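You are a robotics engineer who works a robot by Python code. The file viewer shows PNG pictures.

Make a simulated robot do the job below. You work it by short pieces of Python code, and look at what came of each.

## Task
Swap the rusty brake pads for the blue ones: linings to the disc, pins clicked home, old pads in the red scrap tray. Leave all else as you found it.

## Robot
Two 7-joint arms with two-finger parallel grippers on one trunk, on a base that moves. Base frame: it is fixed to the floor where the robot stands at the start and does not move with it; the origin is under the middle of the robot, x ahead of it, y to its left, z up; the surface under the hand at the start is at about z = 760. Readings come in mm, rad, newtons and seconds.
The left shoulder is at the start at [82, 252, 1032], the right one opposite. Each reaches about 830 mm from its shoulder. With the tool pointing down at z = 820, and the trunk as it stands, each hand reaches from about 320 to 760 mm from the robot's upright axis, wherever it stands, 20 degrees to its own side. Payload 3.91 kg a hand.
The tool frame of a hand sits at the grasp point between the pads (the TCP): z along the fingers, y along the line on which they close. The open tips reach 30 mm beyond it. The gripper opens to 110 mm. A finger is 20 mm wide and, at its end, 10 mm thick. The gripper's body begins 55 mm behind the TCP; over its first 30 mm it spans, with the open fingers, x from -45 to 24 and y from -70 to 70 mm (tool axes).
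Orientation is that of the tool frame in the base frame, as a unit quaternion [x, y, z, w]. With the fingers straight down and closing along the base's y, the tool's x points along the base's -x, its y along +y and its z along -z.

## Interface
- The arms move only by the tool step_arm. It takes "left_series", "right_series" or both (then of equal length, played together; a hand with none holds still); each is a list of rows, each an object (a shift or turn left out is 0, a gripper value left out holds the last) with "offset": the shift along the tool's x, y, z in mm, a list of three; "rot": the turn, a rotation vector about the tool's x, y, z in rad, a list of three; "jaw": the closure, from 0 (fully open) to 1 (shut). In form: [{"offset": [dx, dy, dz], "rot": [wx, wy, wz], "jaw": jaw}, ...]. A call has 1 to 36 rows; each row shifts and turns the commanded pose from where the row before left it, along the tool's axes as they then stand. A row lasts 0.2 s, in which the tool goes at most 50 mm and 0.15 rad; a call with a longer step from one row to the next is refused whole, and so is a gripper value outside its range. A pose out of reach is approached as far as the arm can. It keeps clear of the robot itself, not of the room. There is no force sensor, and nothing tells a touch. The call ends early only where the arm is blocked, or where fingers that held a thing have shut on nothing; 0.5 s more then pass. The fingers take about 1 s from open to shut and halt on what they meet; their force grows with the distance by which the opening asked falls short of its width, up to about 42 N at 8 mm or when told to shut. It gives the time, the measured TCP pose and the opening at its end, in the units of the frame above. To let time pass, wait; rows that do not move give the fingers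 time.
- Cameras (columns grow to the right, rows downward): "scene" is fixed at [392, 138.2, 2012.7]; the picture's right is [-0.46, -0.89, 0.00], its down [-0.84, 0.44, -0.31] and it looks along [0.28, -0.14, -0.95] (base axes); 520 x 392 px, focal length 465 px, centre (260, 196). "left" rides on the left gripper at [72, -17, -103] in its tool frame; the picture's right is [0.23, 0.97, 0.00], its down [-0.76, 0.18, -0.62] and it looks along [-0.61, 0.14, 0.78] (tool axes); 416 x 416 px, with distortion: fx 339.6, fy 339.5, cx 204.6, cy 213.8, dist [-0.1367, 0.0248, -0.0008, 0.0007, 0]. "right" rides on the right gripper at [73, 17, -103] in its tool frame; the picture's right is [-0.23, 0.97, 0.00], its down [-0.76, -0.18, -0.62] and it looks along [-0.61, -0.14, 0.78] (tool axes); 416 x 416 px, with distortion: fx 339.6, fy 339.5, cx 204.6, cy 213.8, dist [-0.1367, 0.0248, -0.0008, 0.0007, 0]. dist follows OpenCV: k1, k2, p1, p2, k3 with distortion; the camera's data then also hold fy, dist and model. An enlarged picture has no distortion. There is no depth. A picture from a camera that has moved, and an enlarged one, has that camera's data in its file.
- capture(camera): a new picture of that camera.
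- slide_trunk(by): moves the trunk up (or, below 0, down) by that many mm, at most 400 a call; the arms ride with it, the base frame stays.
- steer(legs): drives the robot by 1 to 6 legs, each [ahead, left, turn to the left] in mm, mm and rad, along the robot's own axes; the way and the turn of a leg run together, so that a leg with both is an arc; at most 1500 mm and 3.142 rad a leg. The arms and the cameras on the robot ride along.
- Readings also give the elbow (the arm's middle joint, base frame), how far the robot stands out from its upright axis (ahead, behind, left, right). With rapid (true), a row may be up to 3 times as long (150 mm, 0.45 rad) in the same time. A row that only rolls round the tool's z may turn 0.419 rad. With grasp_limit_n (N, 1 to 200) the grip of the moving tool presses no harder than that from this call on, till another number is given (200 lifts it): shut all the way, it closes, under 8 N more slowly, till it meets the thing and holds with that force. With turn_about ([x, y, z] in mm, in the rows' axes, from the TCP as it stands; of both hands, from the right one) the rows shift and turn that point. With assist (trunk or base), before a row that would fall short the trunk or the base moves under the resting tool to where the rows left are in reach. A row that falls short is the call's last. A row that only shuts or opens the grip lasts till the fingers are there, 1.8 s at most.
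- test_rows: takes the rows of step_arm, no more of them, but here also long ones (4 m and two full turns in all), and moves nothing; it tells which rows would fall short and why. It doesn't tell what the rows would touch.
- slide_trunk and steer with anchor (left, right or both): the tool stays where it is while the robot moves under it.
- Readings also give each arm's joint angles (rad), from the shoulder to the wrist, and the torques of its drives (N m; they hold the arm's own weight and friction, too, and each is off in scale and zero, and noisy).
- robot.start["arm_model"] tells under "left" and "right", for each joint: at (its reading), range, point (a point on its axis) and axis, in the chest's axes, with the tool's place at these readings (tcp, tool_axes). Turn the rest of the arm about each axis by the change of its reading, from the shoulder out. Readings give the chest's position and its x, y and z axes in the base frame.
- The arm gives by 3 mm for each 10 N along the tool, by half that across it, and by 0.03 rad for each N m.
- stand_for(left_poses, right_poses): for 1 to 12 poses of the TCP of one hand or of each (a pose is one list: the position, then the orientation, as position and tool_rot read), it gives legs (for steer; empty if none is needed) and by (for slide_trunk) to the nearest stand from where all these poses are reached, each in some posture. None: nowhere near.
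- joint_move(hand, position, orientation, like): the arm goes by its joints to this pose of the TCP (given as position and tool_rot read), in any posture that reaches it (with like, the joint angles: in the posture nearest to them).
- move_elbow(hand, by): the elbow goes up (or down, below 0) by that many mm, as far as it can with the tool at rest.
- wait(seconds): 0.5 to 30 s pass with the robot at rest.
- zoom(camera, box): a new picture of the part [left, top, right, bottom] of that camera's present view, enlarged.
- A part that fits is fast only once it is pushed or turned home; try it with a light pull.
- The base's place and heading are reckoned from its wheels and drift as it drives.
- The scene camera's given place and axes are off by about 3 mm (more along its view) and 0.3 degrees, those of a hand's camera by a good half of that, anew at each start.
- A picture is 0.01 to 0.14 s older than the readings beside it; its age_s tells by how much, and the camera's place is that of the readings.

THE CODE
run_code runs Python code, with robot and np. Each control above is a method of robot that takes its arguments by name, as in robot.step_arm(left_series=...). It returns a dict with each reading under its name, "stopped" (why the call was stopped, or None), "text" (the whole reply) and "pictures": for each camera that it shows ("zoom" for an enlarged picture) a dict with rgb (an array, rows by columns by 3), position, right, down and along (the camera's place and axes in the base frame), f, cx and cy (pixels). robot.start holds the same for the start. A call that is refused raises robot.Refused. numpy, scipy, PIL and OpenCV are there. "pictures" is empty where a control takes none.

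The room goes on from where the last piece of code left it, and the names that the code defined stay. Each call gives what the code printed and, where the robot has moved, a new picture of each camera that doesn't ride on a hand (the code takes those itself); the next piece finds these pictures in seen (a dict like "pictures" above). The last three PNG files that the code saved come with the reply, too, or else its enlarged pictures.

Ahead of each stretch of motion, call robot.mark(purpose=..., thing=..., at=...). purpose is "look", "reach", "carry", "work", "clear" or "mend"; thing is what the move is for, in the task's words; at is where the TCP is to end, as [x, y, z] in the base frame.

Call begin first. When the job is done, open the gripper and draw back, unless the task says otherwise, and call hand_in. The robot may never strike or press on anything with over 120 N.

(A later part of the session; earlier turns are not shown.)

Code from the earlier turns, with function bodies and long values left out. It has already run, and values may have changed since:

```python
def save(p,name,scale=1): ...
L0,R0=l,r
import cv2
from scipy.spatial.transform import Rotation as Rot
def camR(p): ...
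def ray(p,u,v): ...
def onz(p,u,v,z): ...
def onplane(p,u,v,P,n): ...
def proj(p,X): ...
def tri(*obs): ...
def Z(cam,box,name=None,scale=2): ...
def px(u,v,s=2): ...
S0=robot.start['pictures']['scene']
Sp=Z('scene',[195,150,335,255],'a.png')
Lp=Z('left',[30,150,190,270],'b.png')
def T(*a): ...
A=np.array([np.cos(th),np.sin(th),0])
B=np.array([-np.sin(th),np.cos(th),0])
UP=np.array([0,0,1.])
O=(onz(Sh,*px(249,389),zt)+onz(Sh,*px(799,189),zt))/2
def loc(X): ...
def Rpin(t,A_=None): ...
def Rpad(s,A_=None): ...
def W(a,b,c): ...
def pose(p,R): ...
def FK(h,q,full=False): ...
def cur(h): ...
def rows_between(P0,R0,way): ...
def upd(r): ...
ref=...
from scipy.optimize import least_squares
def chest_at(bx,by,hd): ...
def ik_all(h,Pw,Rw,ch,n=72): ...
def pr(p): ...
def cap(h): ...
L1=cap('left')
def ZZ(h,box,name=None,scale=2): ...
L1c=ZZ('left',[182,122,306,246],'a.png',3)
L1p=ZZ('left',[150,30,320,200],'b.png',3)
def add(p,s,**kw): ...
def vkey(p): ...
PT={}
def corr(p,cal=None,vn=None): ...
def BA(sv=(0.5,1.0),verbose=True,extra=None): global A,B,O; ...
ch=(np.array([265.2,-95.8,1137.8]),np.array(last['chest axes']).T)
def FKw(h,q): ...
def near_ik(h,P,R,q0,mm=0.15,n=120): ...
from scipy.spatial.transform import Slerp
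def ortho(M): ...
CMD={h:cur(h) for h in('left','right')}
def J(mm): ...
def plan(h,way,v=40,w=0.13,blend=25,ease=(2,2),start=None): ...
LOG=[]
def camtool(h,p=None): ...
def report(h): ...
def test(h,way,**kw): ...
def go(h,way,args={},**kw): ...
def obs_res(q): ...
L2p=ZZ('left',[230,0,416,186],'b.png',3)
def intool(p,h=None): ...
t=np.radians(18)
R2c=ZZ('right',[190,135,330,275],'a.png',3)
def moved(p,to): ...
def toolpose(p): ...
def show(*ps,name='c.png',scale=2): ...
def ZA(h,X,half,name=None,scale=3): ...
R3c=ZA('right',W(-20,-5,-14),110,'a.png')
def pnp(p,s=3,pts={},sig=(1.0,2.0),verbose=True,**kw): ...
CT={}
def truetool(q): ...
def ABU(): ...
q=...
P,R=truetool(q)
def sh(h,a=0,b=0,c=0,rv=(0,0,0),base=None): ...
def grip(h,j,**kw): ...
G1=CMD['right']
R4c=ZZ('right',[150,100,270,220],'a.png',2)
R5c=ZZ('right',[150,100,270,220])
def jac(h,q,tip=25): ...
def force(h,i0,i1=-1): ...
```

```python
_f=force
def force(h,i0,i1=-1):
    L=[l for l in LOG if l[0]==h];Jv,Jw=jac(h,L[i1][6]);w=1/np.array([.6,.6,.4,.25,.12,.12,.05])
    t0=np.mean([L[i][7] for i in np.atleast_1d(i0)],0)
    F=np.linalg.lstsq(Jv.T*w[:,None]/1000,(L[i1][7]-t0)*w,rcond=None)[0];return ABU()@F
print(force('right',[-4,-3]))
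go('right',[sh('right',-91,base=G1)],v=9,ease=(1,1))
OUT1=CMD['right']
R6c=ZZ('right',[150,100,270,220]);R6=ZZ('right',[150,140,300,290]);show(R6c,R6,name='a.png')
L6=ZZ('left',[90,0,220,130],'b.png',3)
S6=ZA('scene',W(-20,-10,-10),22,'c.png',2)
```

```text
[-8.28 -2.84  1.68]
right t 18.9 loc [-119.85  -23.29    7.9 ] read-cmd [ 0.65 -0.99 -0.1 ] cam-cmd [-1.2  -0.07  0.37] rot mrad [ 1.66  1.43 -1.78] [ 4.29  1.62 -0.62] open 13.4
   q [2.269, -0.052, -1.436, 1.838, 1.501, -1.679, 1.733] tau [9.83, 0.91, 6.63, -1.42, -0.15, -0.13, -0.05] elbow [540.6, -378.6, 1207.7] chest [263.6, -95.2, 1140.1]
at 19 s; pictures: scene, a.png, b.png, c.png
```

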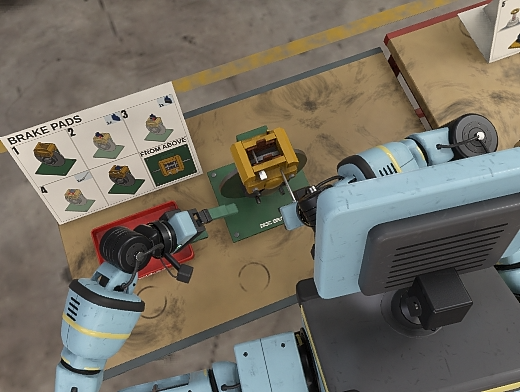

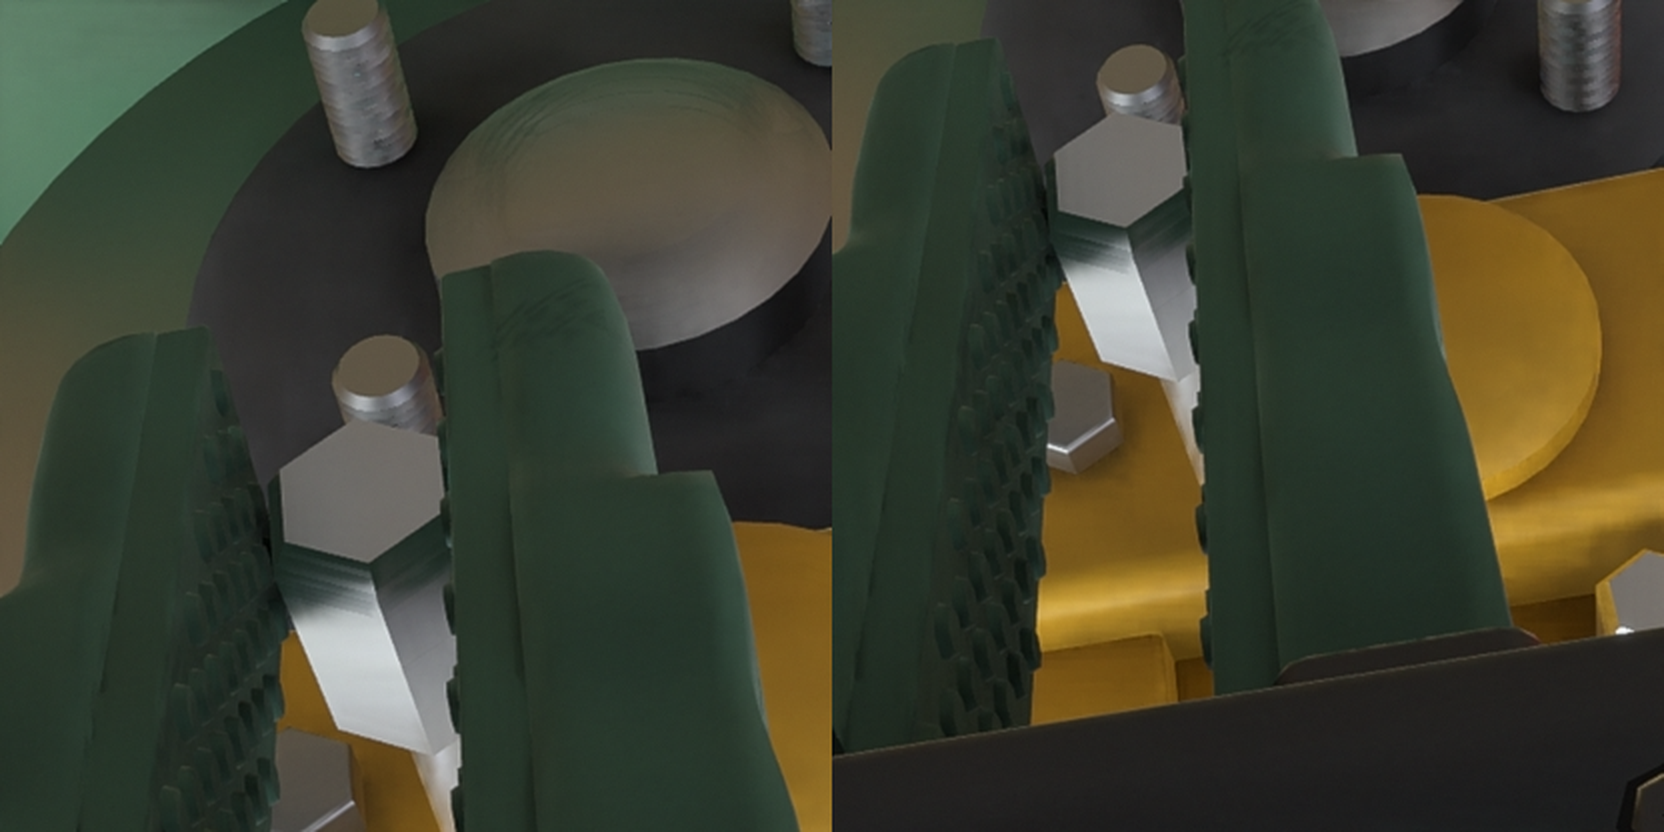

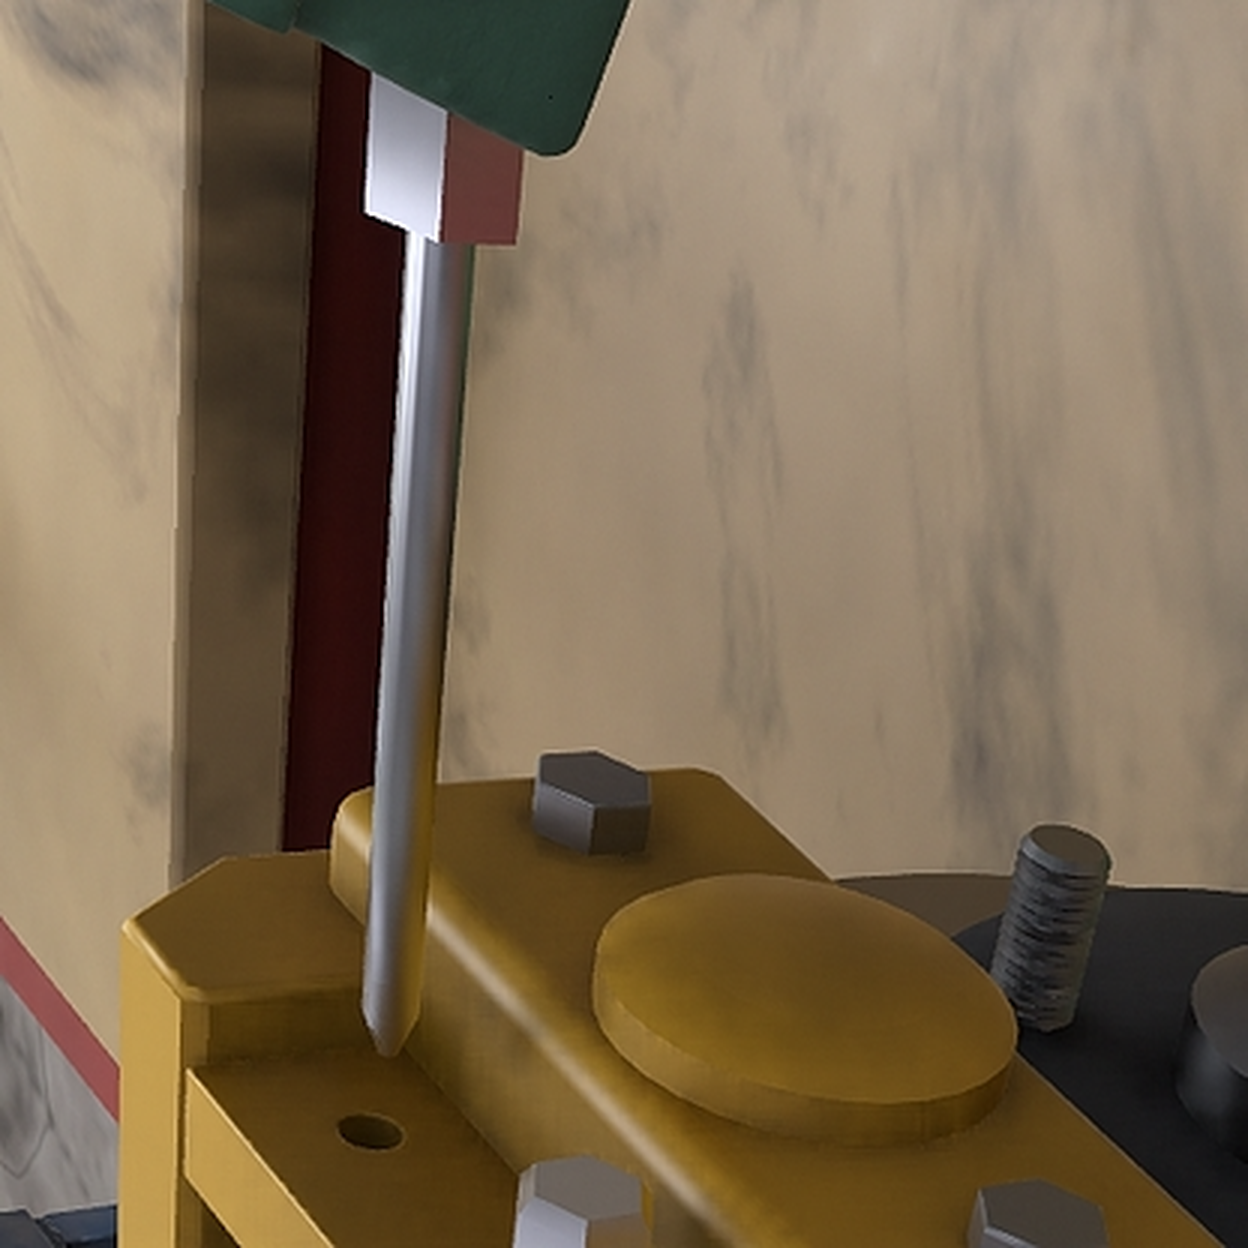

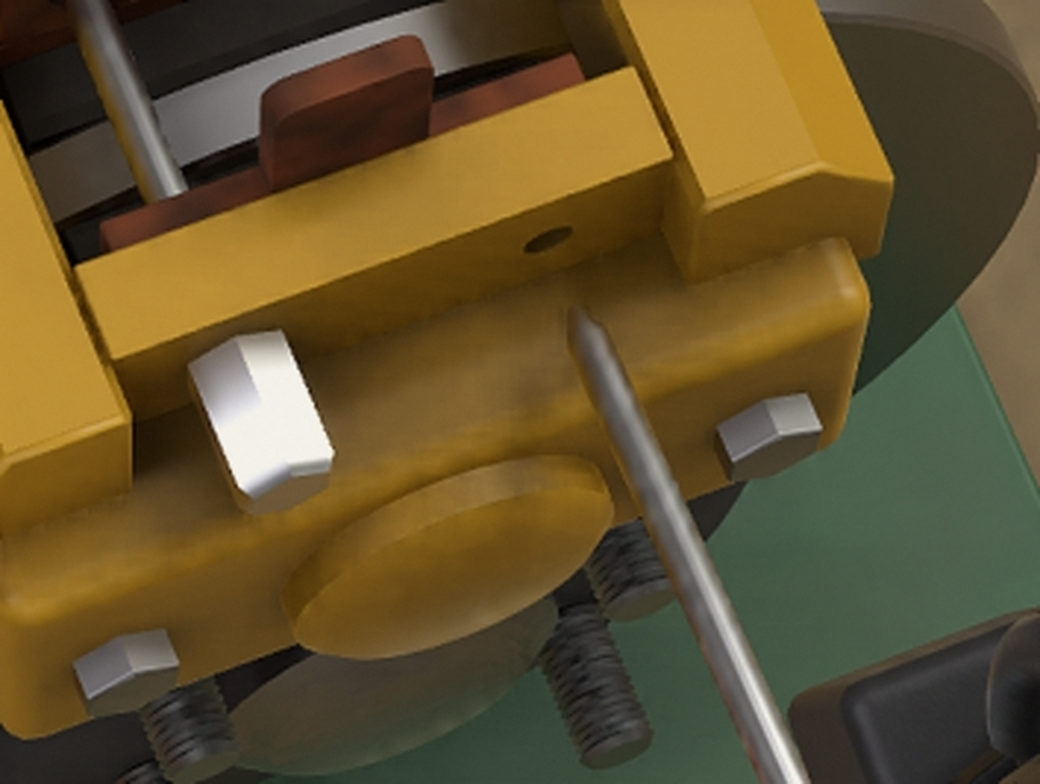

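```python
qL6=pnp(L6,fwFR=(187,1070),fwBR=(185,1171),hL=(583,1188),sig=(.7,1.5));qS6=corr(S6)
def T2(*a):
    X,r=tri(*[(p,*px(u,v,s)) for p,u,v,s in a]);return loc(X),r
print('tip',T2((qL6,388,1052,3),(qS6,577,309,2)),'hole',T2((qL6,371,1131,3),(qS6,548,240,2)))
print('ridge back',loc(onplane(qL6,*px(363,213,3),W(0,-22,0),B)))
# table height
c,_=T2((corr(Sp),286,685,2),(corr(L1p),1161,294,3),(corr(L2p),1187,748,3));print('plate top corner',c,_)
print('plate foot',loc(onplane(corr(L2p),*px(1209,746,3),W(*c),A)),loc(onplane(corr(L1p),*px(1155,280,3),W(*c),A)),loc(onplane(corr(L2p),*px(230,176,3),W(*c),A)),loc(onplane(corr(Lp),*px(724,368,2),W(*c),A)))
def rect(p,z,xs,ys):
    X=np.array([W(a,b,z) for a in xs for b in ys]);uv=proj(p,X).astype(np.float32).reshape(len(xs),len(ys),2)
    g=cv2.cvtColor(p['rgb'],cv2.COLOR_RGB2GRAY).astype(np.float32);o=cv2.remap(g,uv[...,0],uv[...,1],cv2.INTER_CUBIC)
    return cv2.GaussianBlur(o,(0,0),1)-cv2.GaussianBlur(o,(0,0),6)
pa=corr(dict(L1,hand='left'));pb=corr(dict(L0,hand='left',pre=True));pc=corr(dict(S0,hand='scene'))
xs=np.arange(-165,-85,1.5);ys=np.arange(-20,170,1.5)
for z in np.arange(-284,-272,1):
    a_,b_,c_=[rect(p,z,xs,ys).ravel() for p in(pa,pb,pc)];print(z,np.corrcoef(a_,b_)[0,1].round(3),np.corrcoef(c_,b_)[0,1].round(3))
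P,R=CMD['right']
test('right',[sh('right',-40),(W(-197,-22,-220),R),(W(-197,-22,-250),R)])
```

```text
pnp [-0.2   0.94  0.15 -0.85 -0.85 -0.94] rms 0.68
tip (array([ -9.49, -22.18, -15.46]), [0.02, 0.02]) hole (array([  0.15, -22.1 , -14.07]), [0.13, 0.13])
ridge back [-91.89 -22.    -6.91]
plate top corner [ -71.64  129.09 -270.68] [0.37, 0.49, 0.74]
plate foot [ -71.64  129.23 -281.  ] [ -71.64  130.56 -281.79] [ -71.64 -133.97 -286.28] [ -71.64  129.67 -281.22]
-284 0.661 0.93
-283 0.677 0.885
-282 0.678 0.827
-281 0.664 0.759
-280 0.639 0.682
-279 0.602 0.602
-278 0.557 0.52
-277 0.503 0.436
-276 0.444 0.358
-275 0.384 0.283
-274 0.327 0.216
-273 0.273 0.157
10 rows: every row is in reach
at 19 s; pictures: scene
```

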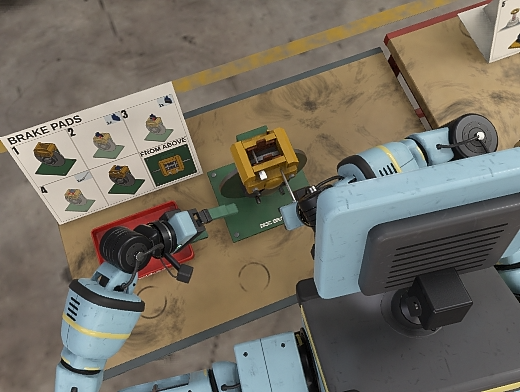

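```python
Rl=sh('right',rv=(0,40,0))[1]
print(np.degrees(np.arcsin(Rl[:,2]@A)))
Pl=W(-197,-22,0);Pl[2]=791.3
robot.mark(purpose='carry',thing='right pin',at=[float(x) for x in Pl])
go('right',[sh('right',-50),(Pl+25*UP,Rl),(Pl,Rl)],v=[25,38,10],ease=(1,1))
LAY=CMD['right']
R7c=ZZ('right',[150,100,270,220]);R7=cap('right');show(R7c,R7,name='a.png')
S7=ZA('scene',W(-140,-22,-276),25,'b.png',2)
```

```text
15.879644827506567
right t 21.6 loc [-197.56  -21.64 -250.5 ] read-cmd [-0.56  0.36  0.7 ] cam-cmd [-1.11 -0.42 -0.2 ] rot mrad [ 1.4  -3.99 -3.39] [ 2.37 -3.07 -1.94] open 13.4
   q [1.892, -0.154, -1.963, 1.95, 1.023, -1.421, 2.077] tau [8.29, -0.98, 5.93, 0.83, -0.21, 0.02, -0.14] elbow [544.6, -349.3, 1064.8] chest [263.7, -95.4, 1137.2]
at 22 s; pictures: scene, a.png, b.png
```

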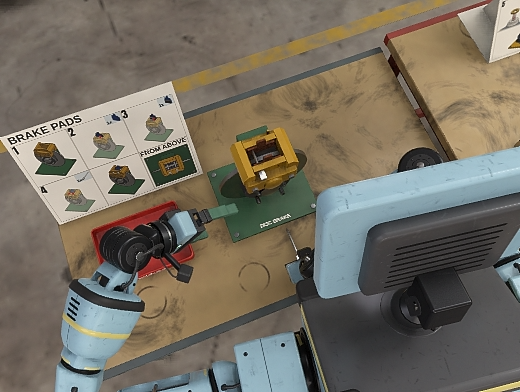

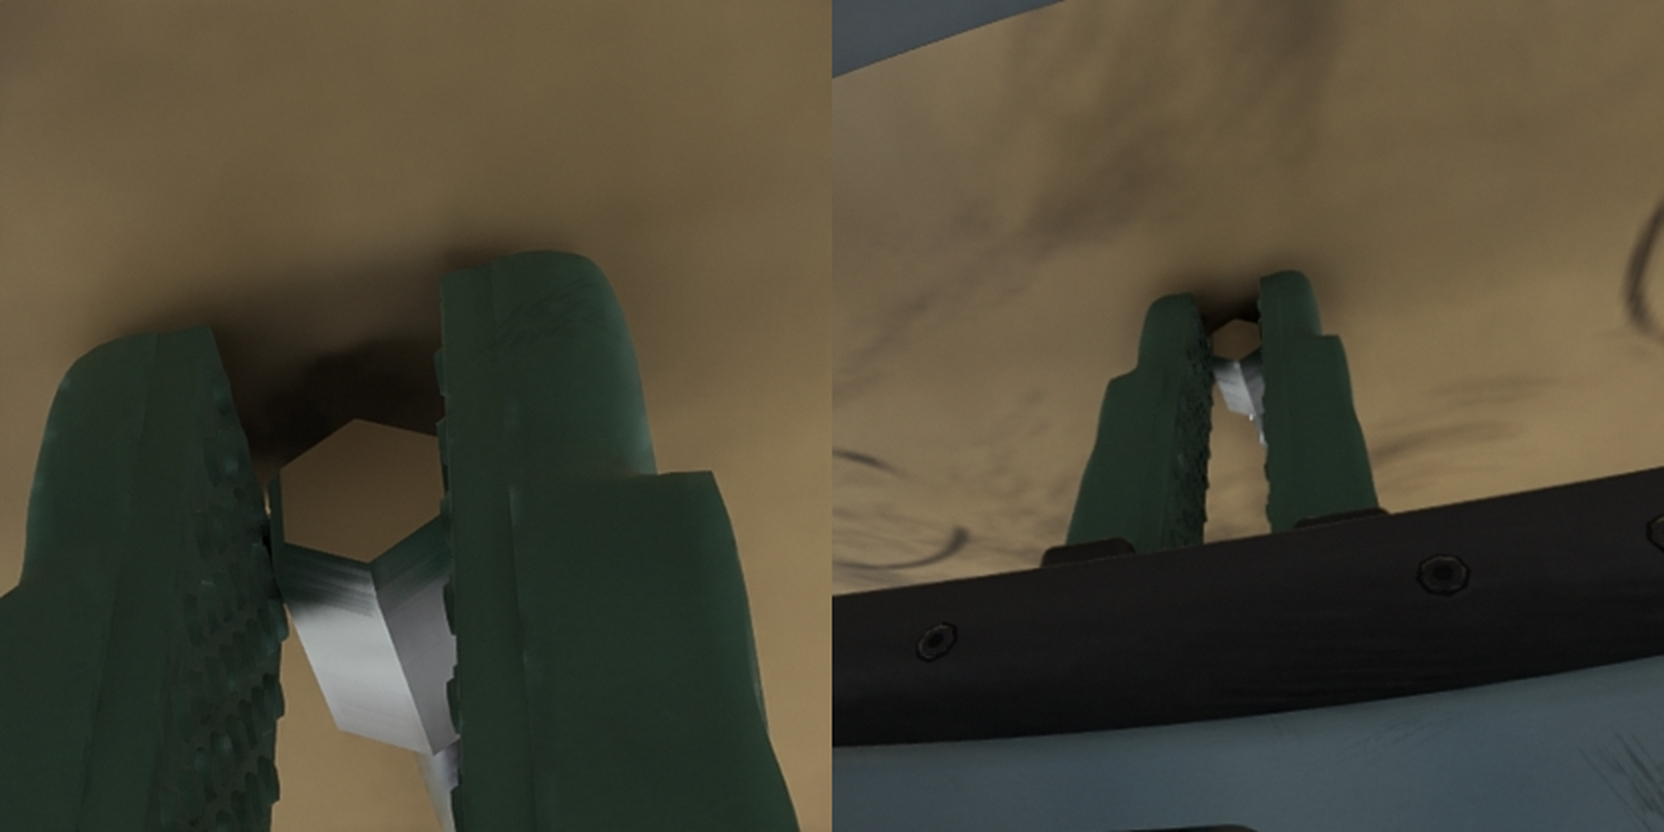

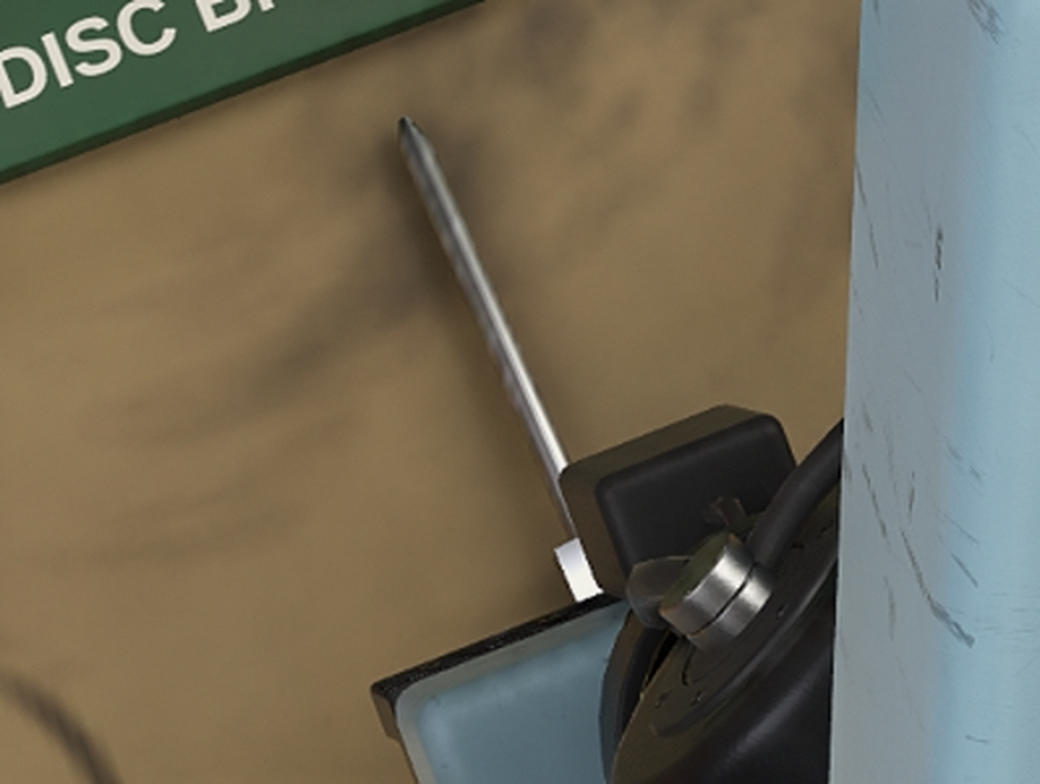

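```python
from scipy.optimize import minimize
def rectm(p,z,xs,ys,mask=None,d=(0,0)):
    aa,bb=np.meshgrid(xs+d[0],ys+d[1],indexing='ij');X=O+aa.reshape(-1,1)*A+bb.reshape(-1,1)*B+z*UP
    uv=proj(p,X).astype(np.float32).reshape(len(xs),len(ys),2)
    g=np.log(cv2.cvtColor(p['rgb'],cv2.COLOR_RGB2GRAY).astype(np.float32)+5);o=cv2.remap(g,uv[...,0],uv[...,1],cv2.INTER_LINEAR)
    m=cv2.remap(np.ones_like(g) if mask is None else mask.astype(np.float32),uv[...,0],uv[...,1],cv2.INTER_LINEAR)>.99
    mf=m.astype(np.float32);bl=lambda s:cv2.GaussianBlur(o*mf,(0,0),s)/(cv2.GaussianBlur(mf,(0,0),s)+1e-6)
    return bl(1.2)-bl(4),m
mask=np.ones((416,416),np.uint8);cv2.fillPoly(mask,[np.array([[0,290],[416,228],[416,416],[0,416]]),np.array([[0,0],[130,0],[0,45]])],0);cv2.fillPoly(mask,[np.array([[140,110],[260,100],[300,260],[95,285]])],0)
q7=corr(dict(R7,hand='right'));pb=corr(dict(ref['L'][0],hand='left',pre=True))
xs=np.arange(-250,-60,1.);ys=np.arange(-200,100,1.)
def sc(x):
    a_,m=rectm(q7,x[0],xs,ys,mask,x[1:]);m=cv2.erode((m&mb).astype(np.uint8),np.ones((7,7)))>0
    return -np.corrcoef(a_[m],b_[m])[0,1]
hsv=pb['rgb'].astype(int);mk=cv2.erode((hsv[...,0]>hsv[...,2]+12).astype(np.uint8),np.ones((3,3)))
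for pp,mm in((pb,mk),(pc,None)):
    b_,mb=rectm(pp,-283,xs,ys,mm)
    s=minimize(sc,[-282.5,0,0],method='Nelder-Mead',options=dict(initial_simplex=[[-282.5,0,0],[-285,0,0],[-282.5,2,0],[-282.5,0,2]],xatol=.05));print(s.x,s.fun)
q7['hand']='right';P,R=truetool(q7);print('finger low corner',loc(P+R@[10,0,30]))
```

```text
[-284.21   -0.09    0.08] -0.9681122289636964
[-283.73   -2.15   -0.56] -0.9659453426616383
finger low corner [-199.49  -21.84 -282.74]
at 22 s; pictures: none, as the robot has not moved
```

```python
robot.mark(purpose='clear',thing='right pin',at=[float(x) for x in Pl+25*UP])
P1,R1_=sh('right',c=-0.8)
rows=rows_between(*CMD['right'],[(P1,R1_)])+[{'jaw':J(25)}]
upd(robot.step_arm(right_series=rows));CMD['right']=(P1,R1_);LAY=CMD['right'];report('right')
R8c=ZZ('right',[140,90,280,230])
robot.mark(purpose='reach',thing='left pin',at=[float(x) for x in W(-29.7,21.7,6)])
go('right',[sh('right',c=45),(W(-62,21.7,4),G1[1]),(W(-30,21.7,6),G1[1])],v=[30,40,11],ease=(1,1))
R9c=ZA('right',W(-20,15,-14),105,'a.png')
S8=ZA('scene',W(-140,-22,-276),25);show(R8c,S8,name='b.png',scale=1.7)
```

```text
right t 22.3 loc [-197.45  -21.73 -250.5 ] read-cmd [-0.45  0.27  1.5 ] cam-cmd [-1.12 -0.55  0.58] rot mrad [ 1.4  -3.99 -3.39] [ 2.16 -2.78 -2.03] open 25.2
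   q [1.892, -0.154, -1.962, 1.948, 1.023, -1.421, 2.075] tau [7.75, -1.63, 5.44, 0.73, -0.12, -0.06, 0.03] elbow [544.6, -349.3, 1064.8] chest [263.6, -95.6, 1137.2]
right t 25.0 loc [-29.09  23.32   6.7 ] read-cmd [0.91 1.62 0.7 ] cam-cmd [-0.15  0.33  1.2 ] rot mrad [-0.94  7.8   3.89] [-0.11  9.71  2.02] open 25.2
   q [2.26, -0.206, -1.487, 1.382, 1.461, -1.606, 1.431] tau [10.46, 2.24, 6.01, -0.74, -0.33, 0.23, -0.1] elbow [542.0, -329.5, 1199.8] chest [263.4, -96.2, 1140.3]
at 25 s; pictures: scene, a.png, b.png
```

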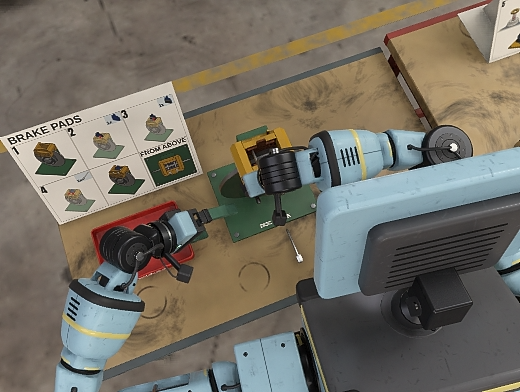

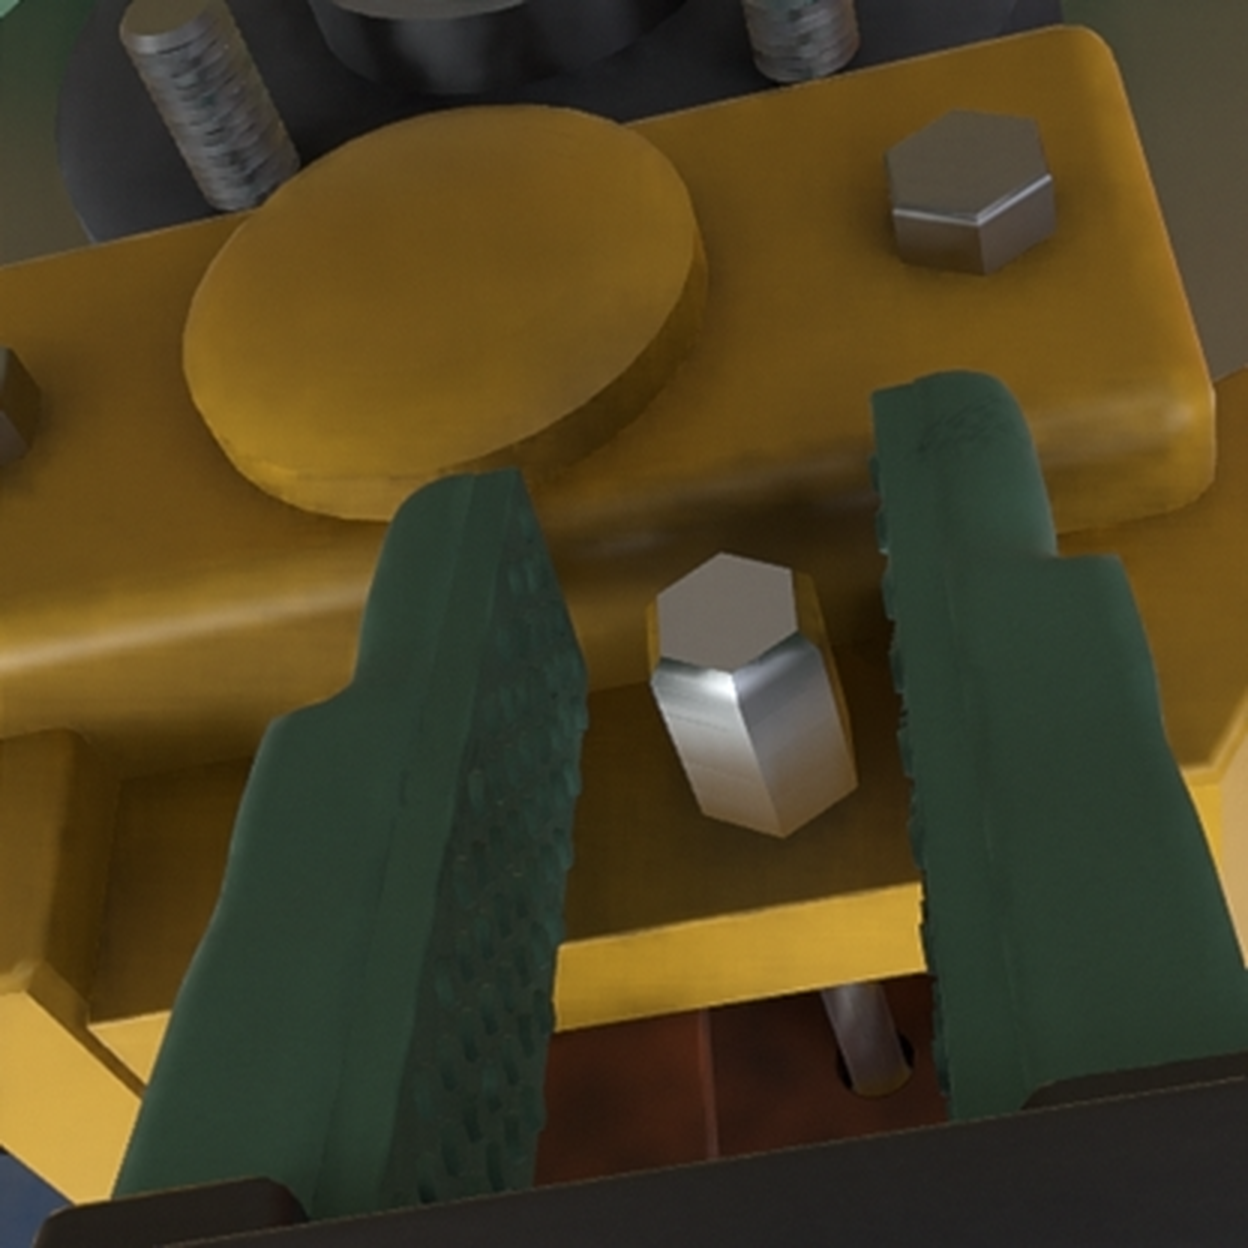

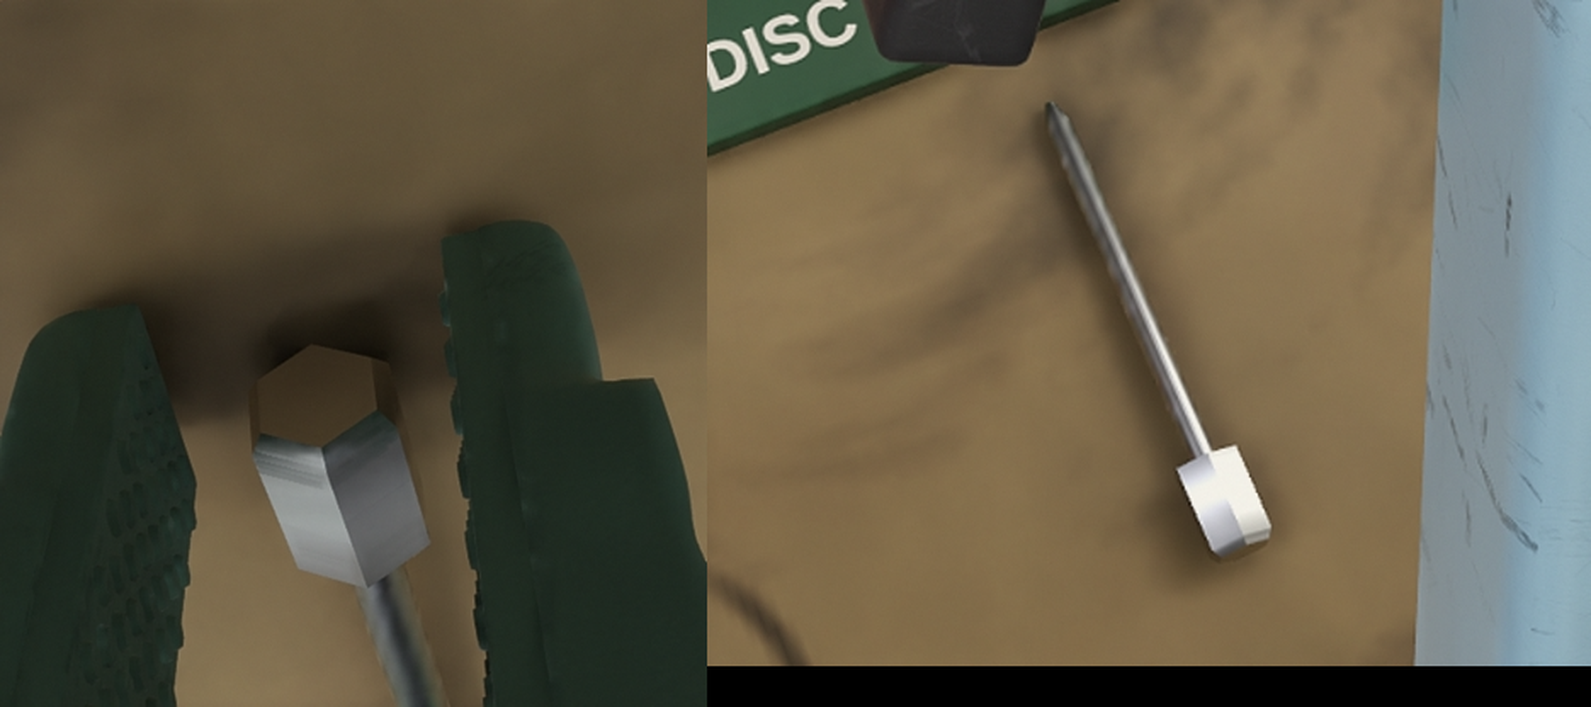

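```python
q3=pnp(R3c,hR=(410,657),hL=(965,547),rRb=(463,867),rLb=(974,777),fwFR=(283,962),fwFL=(1201,800),fwBR=(323,1038),fwBL=(1183,894))
for n,a in(('cbL',((q3,1150,120,3),(corr(L1c),1006,231,3))),('cbR',((q3,116,355,3),(corr(L1c),276,176,3),(qL6,593,779,3)))):
    c,r=T2(*a);print(n,c,r);PT[n]=W(*c)
c=loc(PT['cbR']);PT['cbL']=W(c[0],-c[1],c[2])
q=pnp(R9c,hL=(727,613),rLb=(783,839),fwFR=(90,1025),cbL=(969,166))
P,R=truetool(q);print('tcp',loc(P),'front corner',loc(P+R@[-10,0,30]),'rot',ABU()@Rot.from_matrix(R@Rpin(t).T).as_rotvec()*1e3)
print('head in tool',R.T@(PT['hL']-P))
print('read rot',ABU()@Rot.from_matrix(cur('right')[1]@Rpin(t).T).as_rotvec()*1e3)
```

```text
pnp [ 0.41 -1.02  1.75 -0.85  1.15 -0.62] rms 0.49
cbL [-25.31  46.01 -52.36] [0.15, 0.15]
cbR [-25.91 -46.05 -51.82] [0.22, 0.21, 0.27]
pnp [ 0.3  -0.41  0.27 -0.13 -0.29 -1.58] rms 0.16
tcp [-29.86  22.01   7.74] front corner [-11.26  22.14 -17.84] rot [0.53 7.08 6.22]
head in tool [-2.57 -0.1  23.46]
read rot [1.26 4.67 7.48]
at 25 s; pictures: none, as the robot has not moved
```

```python
P1,R1_=sh('right',0.5,0,-0.3,(-0.8,-5,-6))
upd(robot.step_arm(right_series=rows_between(*CMD['right'],[(P1,R1_,J(19))])+[{'jaw':1.0}]));CMD['right']=(P1,R1_);G2=CMD['right'];report('right')
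R10c=ZZ('right',[150,100,270,220])
robot.mark(purpose='work',thing='left pin',at=[float(x) for x in sh('right',-91)[0]])
go('right',[sh('right',-15),sh('right',-91)],v=[5,10],ease=(1,1))
OUT2=CMD['right']
R11c=ZZ('right',[150,100,270,220]);show(R10c,R11c,name='a.png')
L7=ZZ('left',[90,0,250,160],'b.png',3)
S9=ZA('scene',W(10,0,-10),25,'c.png',2)
```

```text
right t 25.7 loc [-29.16  23.01   6.3 ] read-cmd [0.34 1.31 0.6 ] cam-cmd [-0.54  0.55 -0.5 ] rot mrad [ 0.12  2.52 -4.27] [ 2.85  2.91 -1.32] open 13.3
   q [2.262, -0.204, -1.489, 1.393, 1.452, -1.602, 1.447] tau [11.03, 1.48, 6.29, -0.71, -0.31, -0.02, 0.0] elbow [542.0, -329.5, 1199.8] chest [263.3, -96.2, 1140.4]
right t 28.6 loc [-119.95   21.85    5.  ] read-cmd [ 0.55  0.15 -0.7 ] cam-cmd [-0.83  0.62  0.89] rot mrad [ 0.12  2.52 -4.27] [ 3.66  3.84 -1.2 ] open 13.3
   q [2.293, -0.187, -1.454, 1.696, 1.501, -1.662, 1.735] tau [9.41, 2.11, 7.08, -1.14, -0.21, -0.21, -0.07] elbow [541.0, -337.2, 1209.0] chest [264.4, -94.8, 1138.7]
at 29 s; pictures: scene, a.png, b.png, c.png
```

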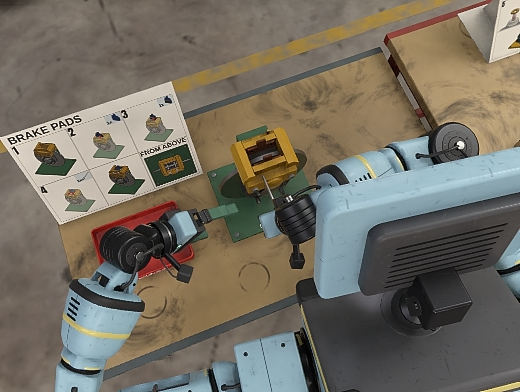

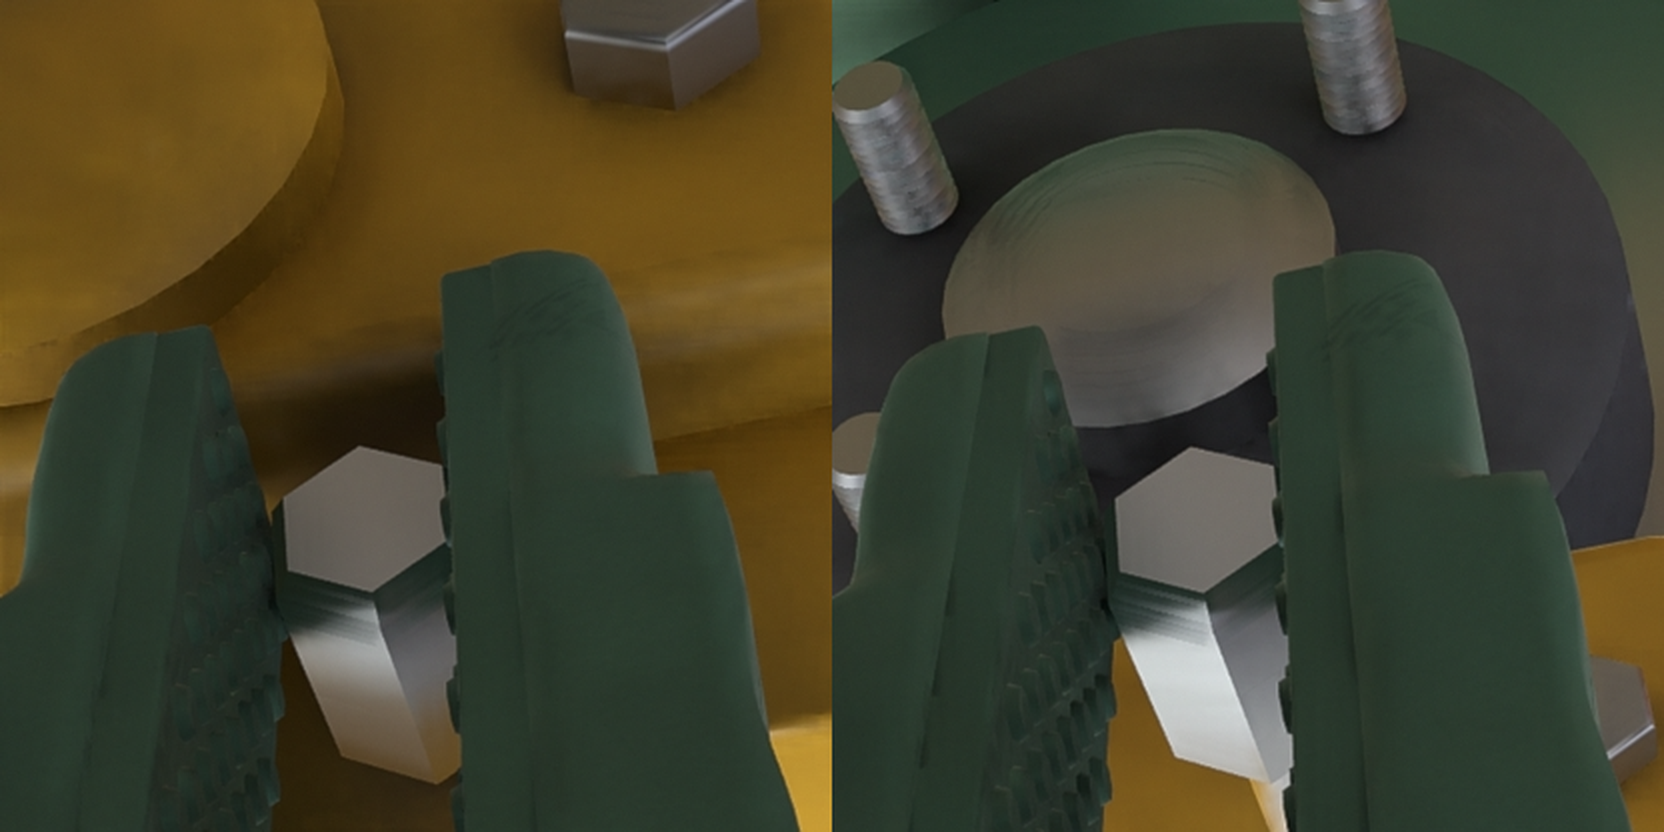

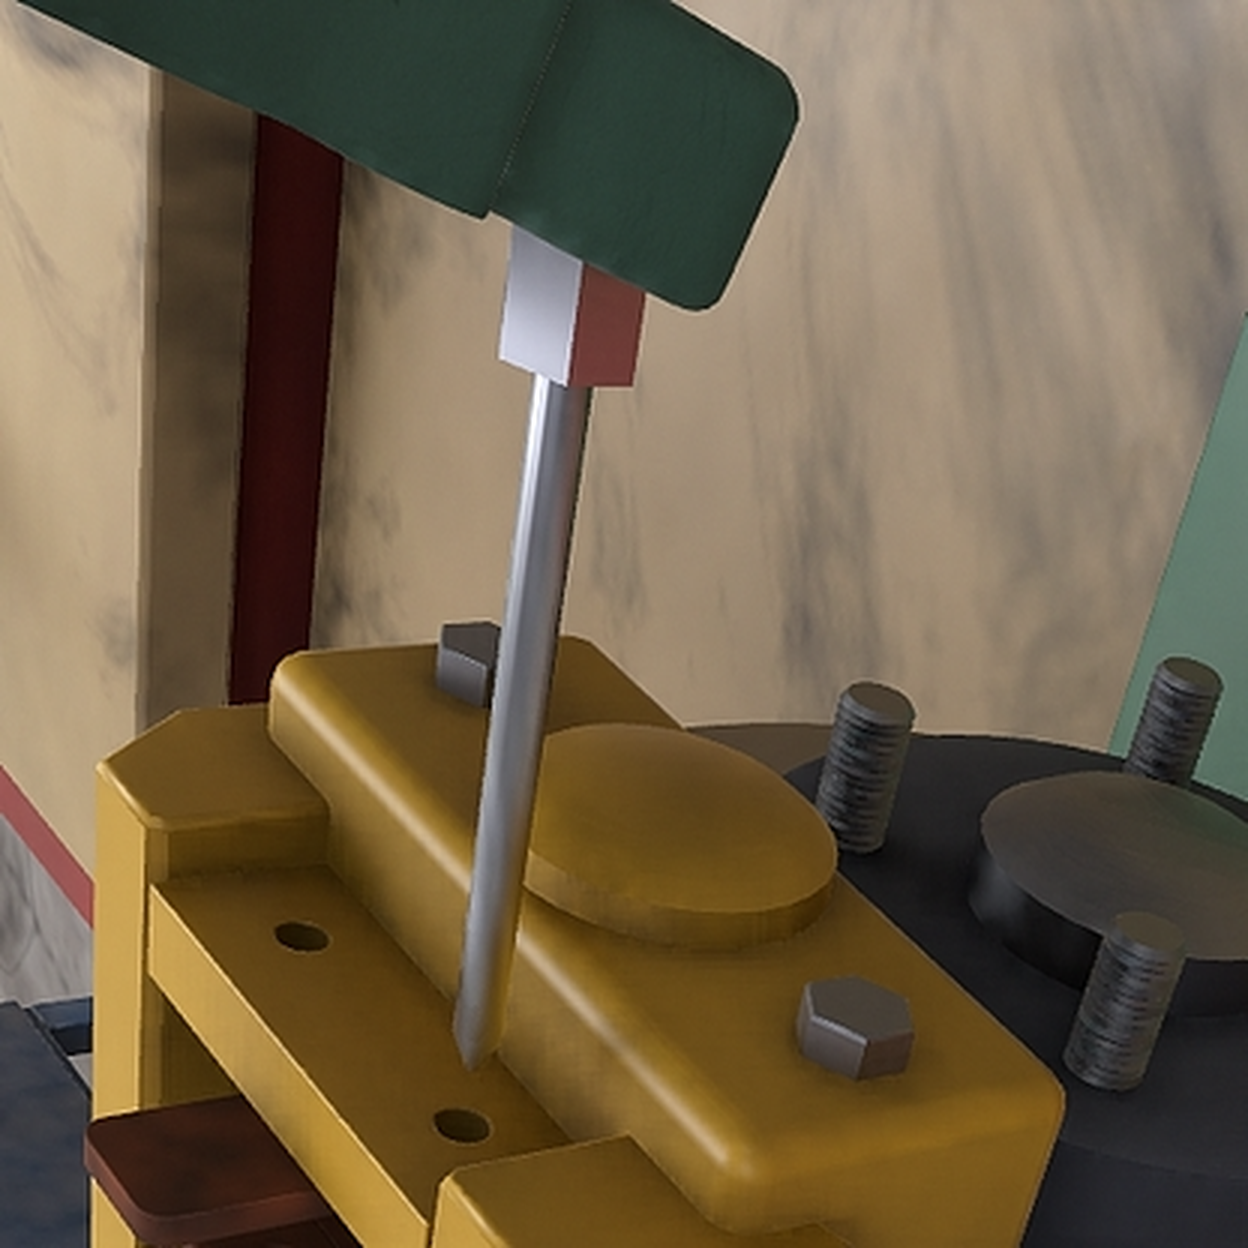

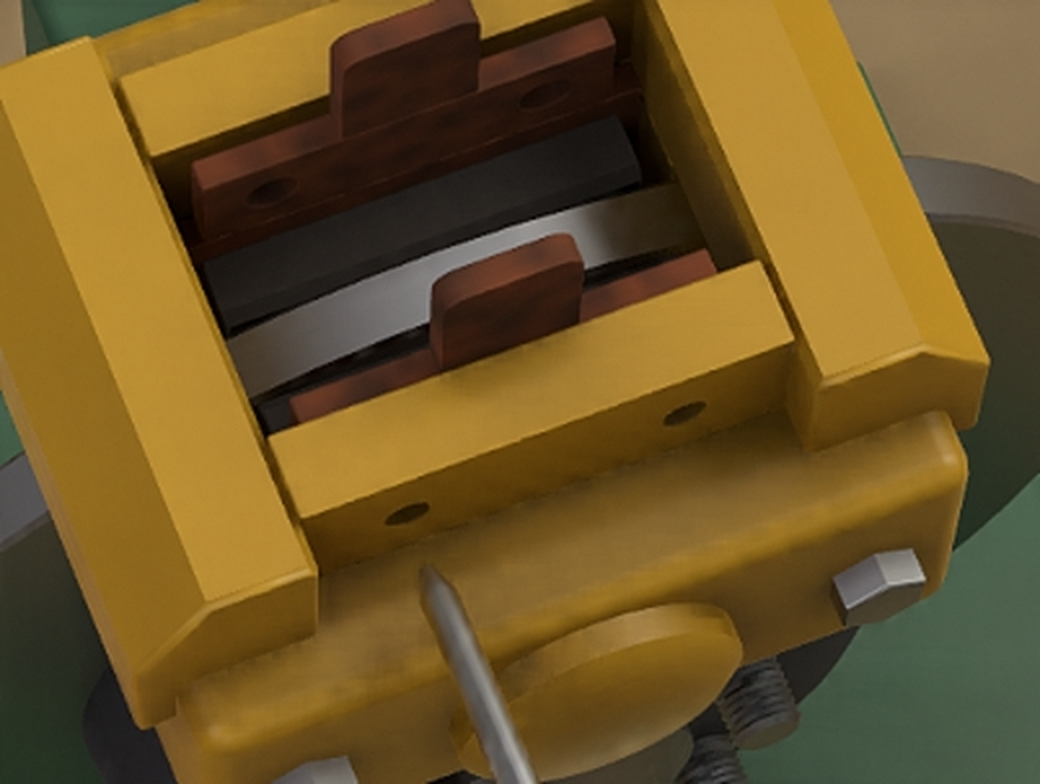

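```python
PT['oL']=W(0,22,-14);PT['oR']=W(0,-22,-14)
qL7=pnp(L7,fwFR=(151,885),fwBR=(149,969),oR=(301,936),oL=(462,1126),cbL=(855,1010),studR=(1189,676),sig=(.7,1.5));qS9=corr(S9)
print('tip',T2((qL7,474,1067,3),(qS9,428,567,2)),'hole',T2((qL7,462,1126,3),(qS9,407,514,2)))
print('ridge back',loc(onplane(qL7,*px(498,358,3),W(0,22,0),B)))
def go2(wl,wr,kl={},kr={},dry=False,lag=(0,0)):
    rl,ol=plan('left',wl,**kl);rr,orr=plan('right',wr,**kr)
    rl=[{}]*lag[0]+rl;rr=[{}]*lag[1]+rr
    n=max(len(rl),len(rr));print(len(rl),len(rr));z={'offset':[0,0,0]}
    rl=[r or z for r in rl]+[z]*(n-len(rl));rr=[r or z for r in rr]+[z]*(n-len(rr))
    tx=robot.test_rows(left_series=rl,right_series=rr)['text'];print(tx)
    if dry or 'short' in tx: return
    r=upd(robot.step_arm(left_series=rl,right_series=rr))
    if r['stopped']:
        print(r['text']);CMD['left']=cur('left');CMD['right']=cur('right')
    else: CMD['left']=ol[-1][:2];CMD['right']=orr[-1][:2]
    report('right');return report('left')
PARK=W(-90,-540,15)
robot.mark(purpose='reach',thing='near rusty pad',at=[float(x) for x in W(17.6,0,33)])
Rm=Slerp([0,1],Rot.from_matrix([CMD['left'][1],Rpad(-1)]))(0.6).as_matrix()
L8=go2([(W(-25,70,85),Rm),(W(17.6,0,75),Rpad(-1),J(24))],[(W(-150,5,8),OUT2[1]),(W(-150,-120,12),OUT2[1]),(PARK,OUT2[1])],kl=dict(blend=80),kr=dict(v=[25,42,42]))
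if L8: save(L8,'a.png',2)
```

```text
pnp [-0.39  1.2   0.55 -0.4   0.29 -2.48] rms 0.47
tip (array([ -8.32,  21.94, -14.72]), [0.04, 0.04]) hole (array([  0.36,  21.85, -14.19]), [0.02, 0.02])
ridge back [-91.38  22.    -6.53]
16 17
every row is in reach
right t 32.5 loc [ -89.66 -540.92   15.7 ] read-cmd [ 0.34 -0.92  0.7 ] cam-cmd [-1.86  0.03 -0.58] rot mrad [-0.52  2.55 -0.33] [ 3.87  3.42 -0.66] open 13.3
   q [2.122, 1.337, -1.307, 1.974, 1.569, -1.587, 0.49] tau [7.25, -0.96, 6.15, -0.03, -0.1, 0.36, -0.04] elbow [237.4, -679.5, 1141.6] chest [262.2, -96.1, 1137.1]
left t 32.5 loc [17.88 -1.13 71.1 ] read-cmd [ 0.28 -1.13 -3.9 ] cam-cmd [ 0.08  0.75 -1.73] rot mrad [ 1.34 -1.49 -3.88] [ 1.17 -1.93 -3.39] open 23.7
   q [2.377, 0.552, -1.491, 1.625, -1.274, 1.801, -0.304] tau [17.63, 0.67, 6.82, -0.96, -0.22, 0.06, -0.15] elbow [655.1, 216.3, 1223.5] chest [262.2, -96.1, 1137.1]
at 33 s; pictures: scene, a.png
```

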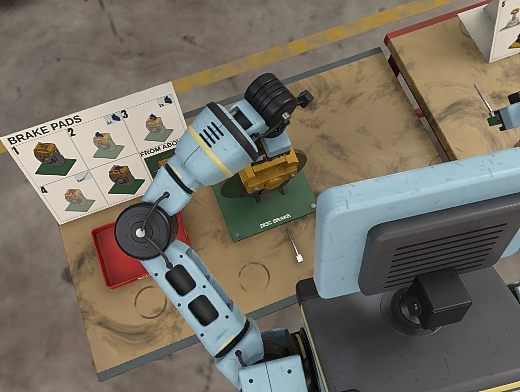

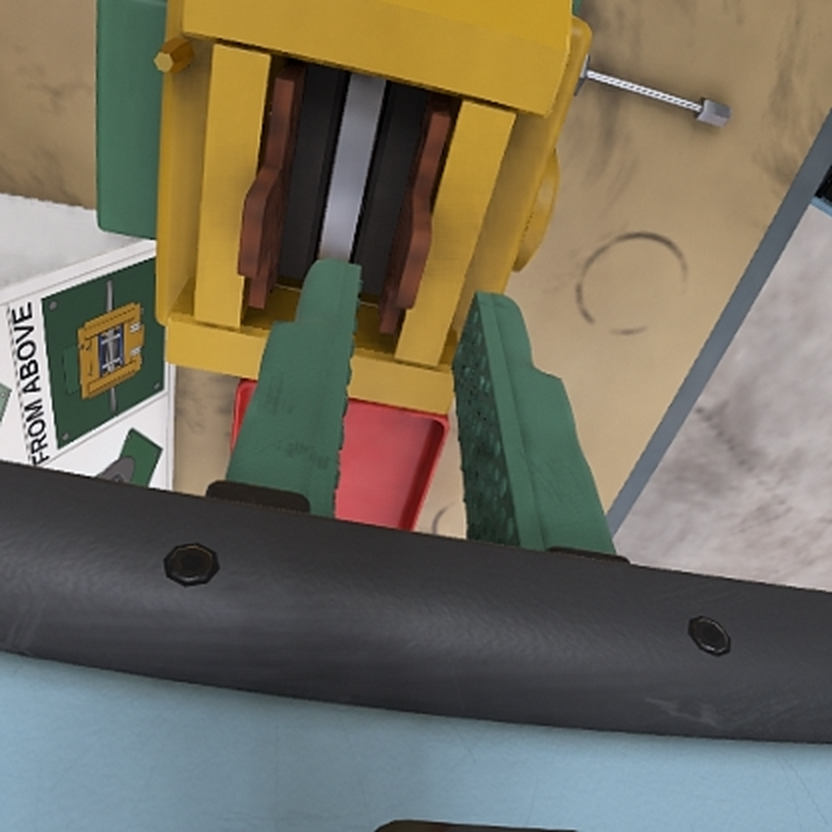

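```python
L8c=ZZ('left',[85,10,270,195],'a.png',3)
L8f=ZZ('left',[150,100,270,220],'b.png',3)
L8p=ZZ('left',[280,5,380,105],'c.png',2)
```

```text
at 33 s; pictures: a.png, b.png, c.png
```

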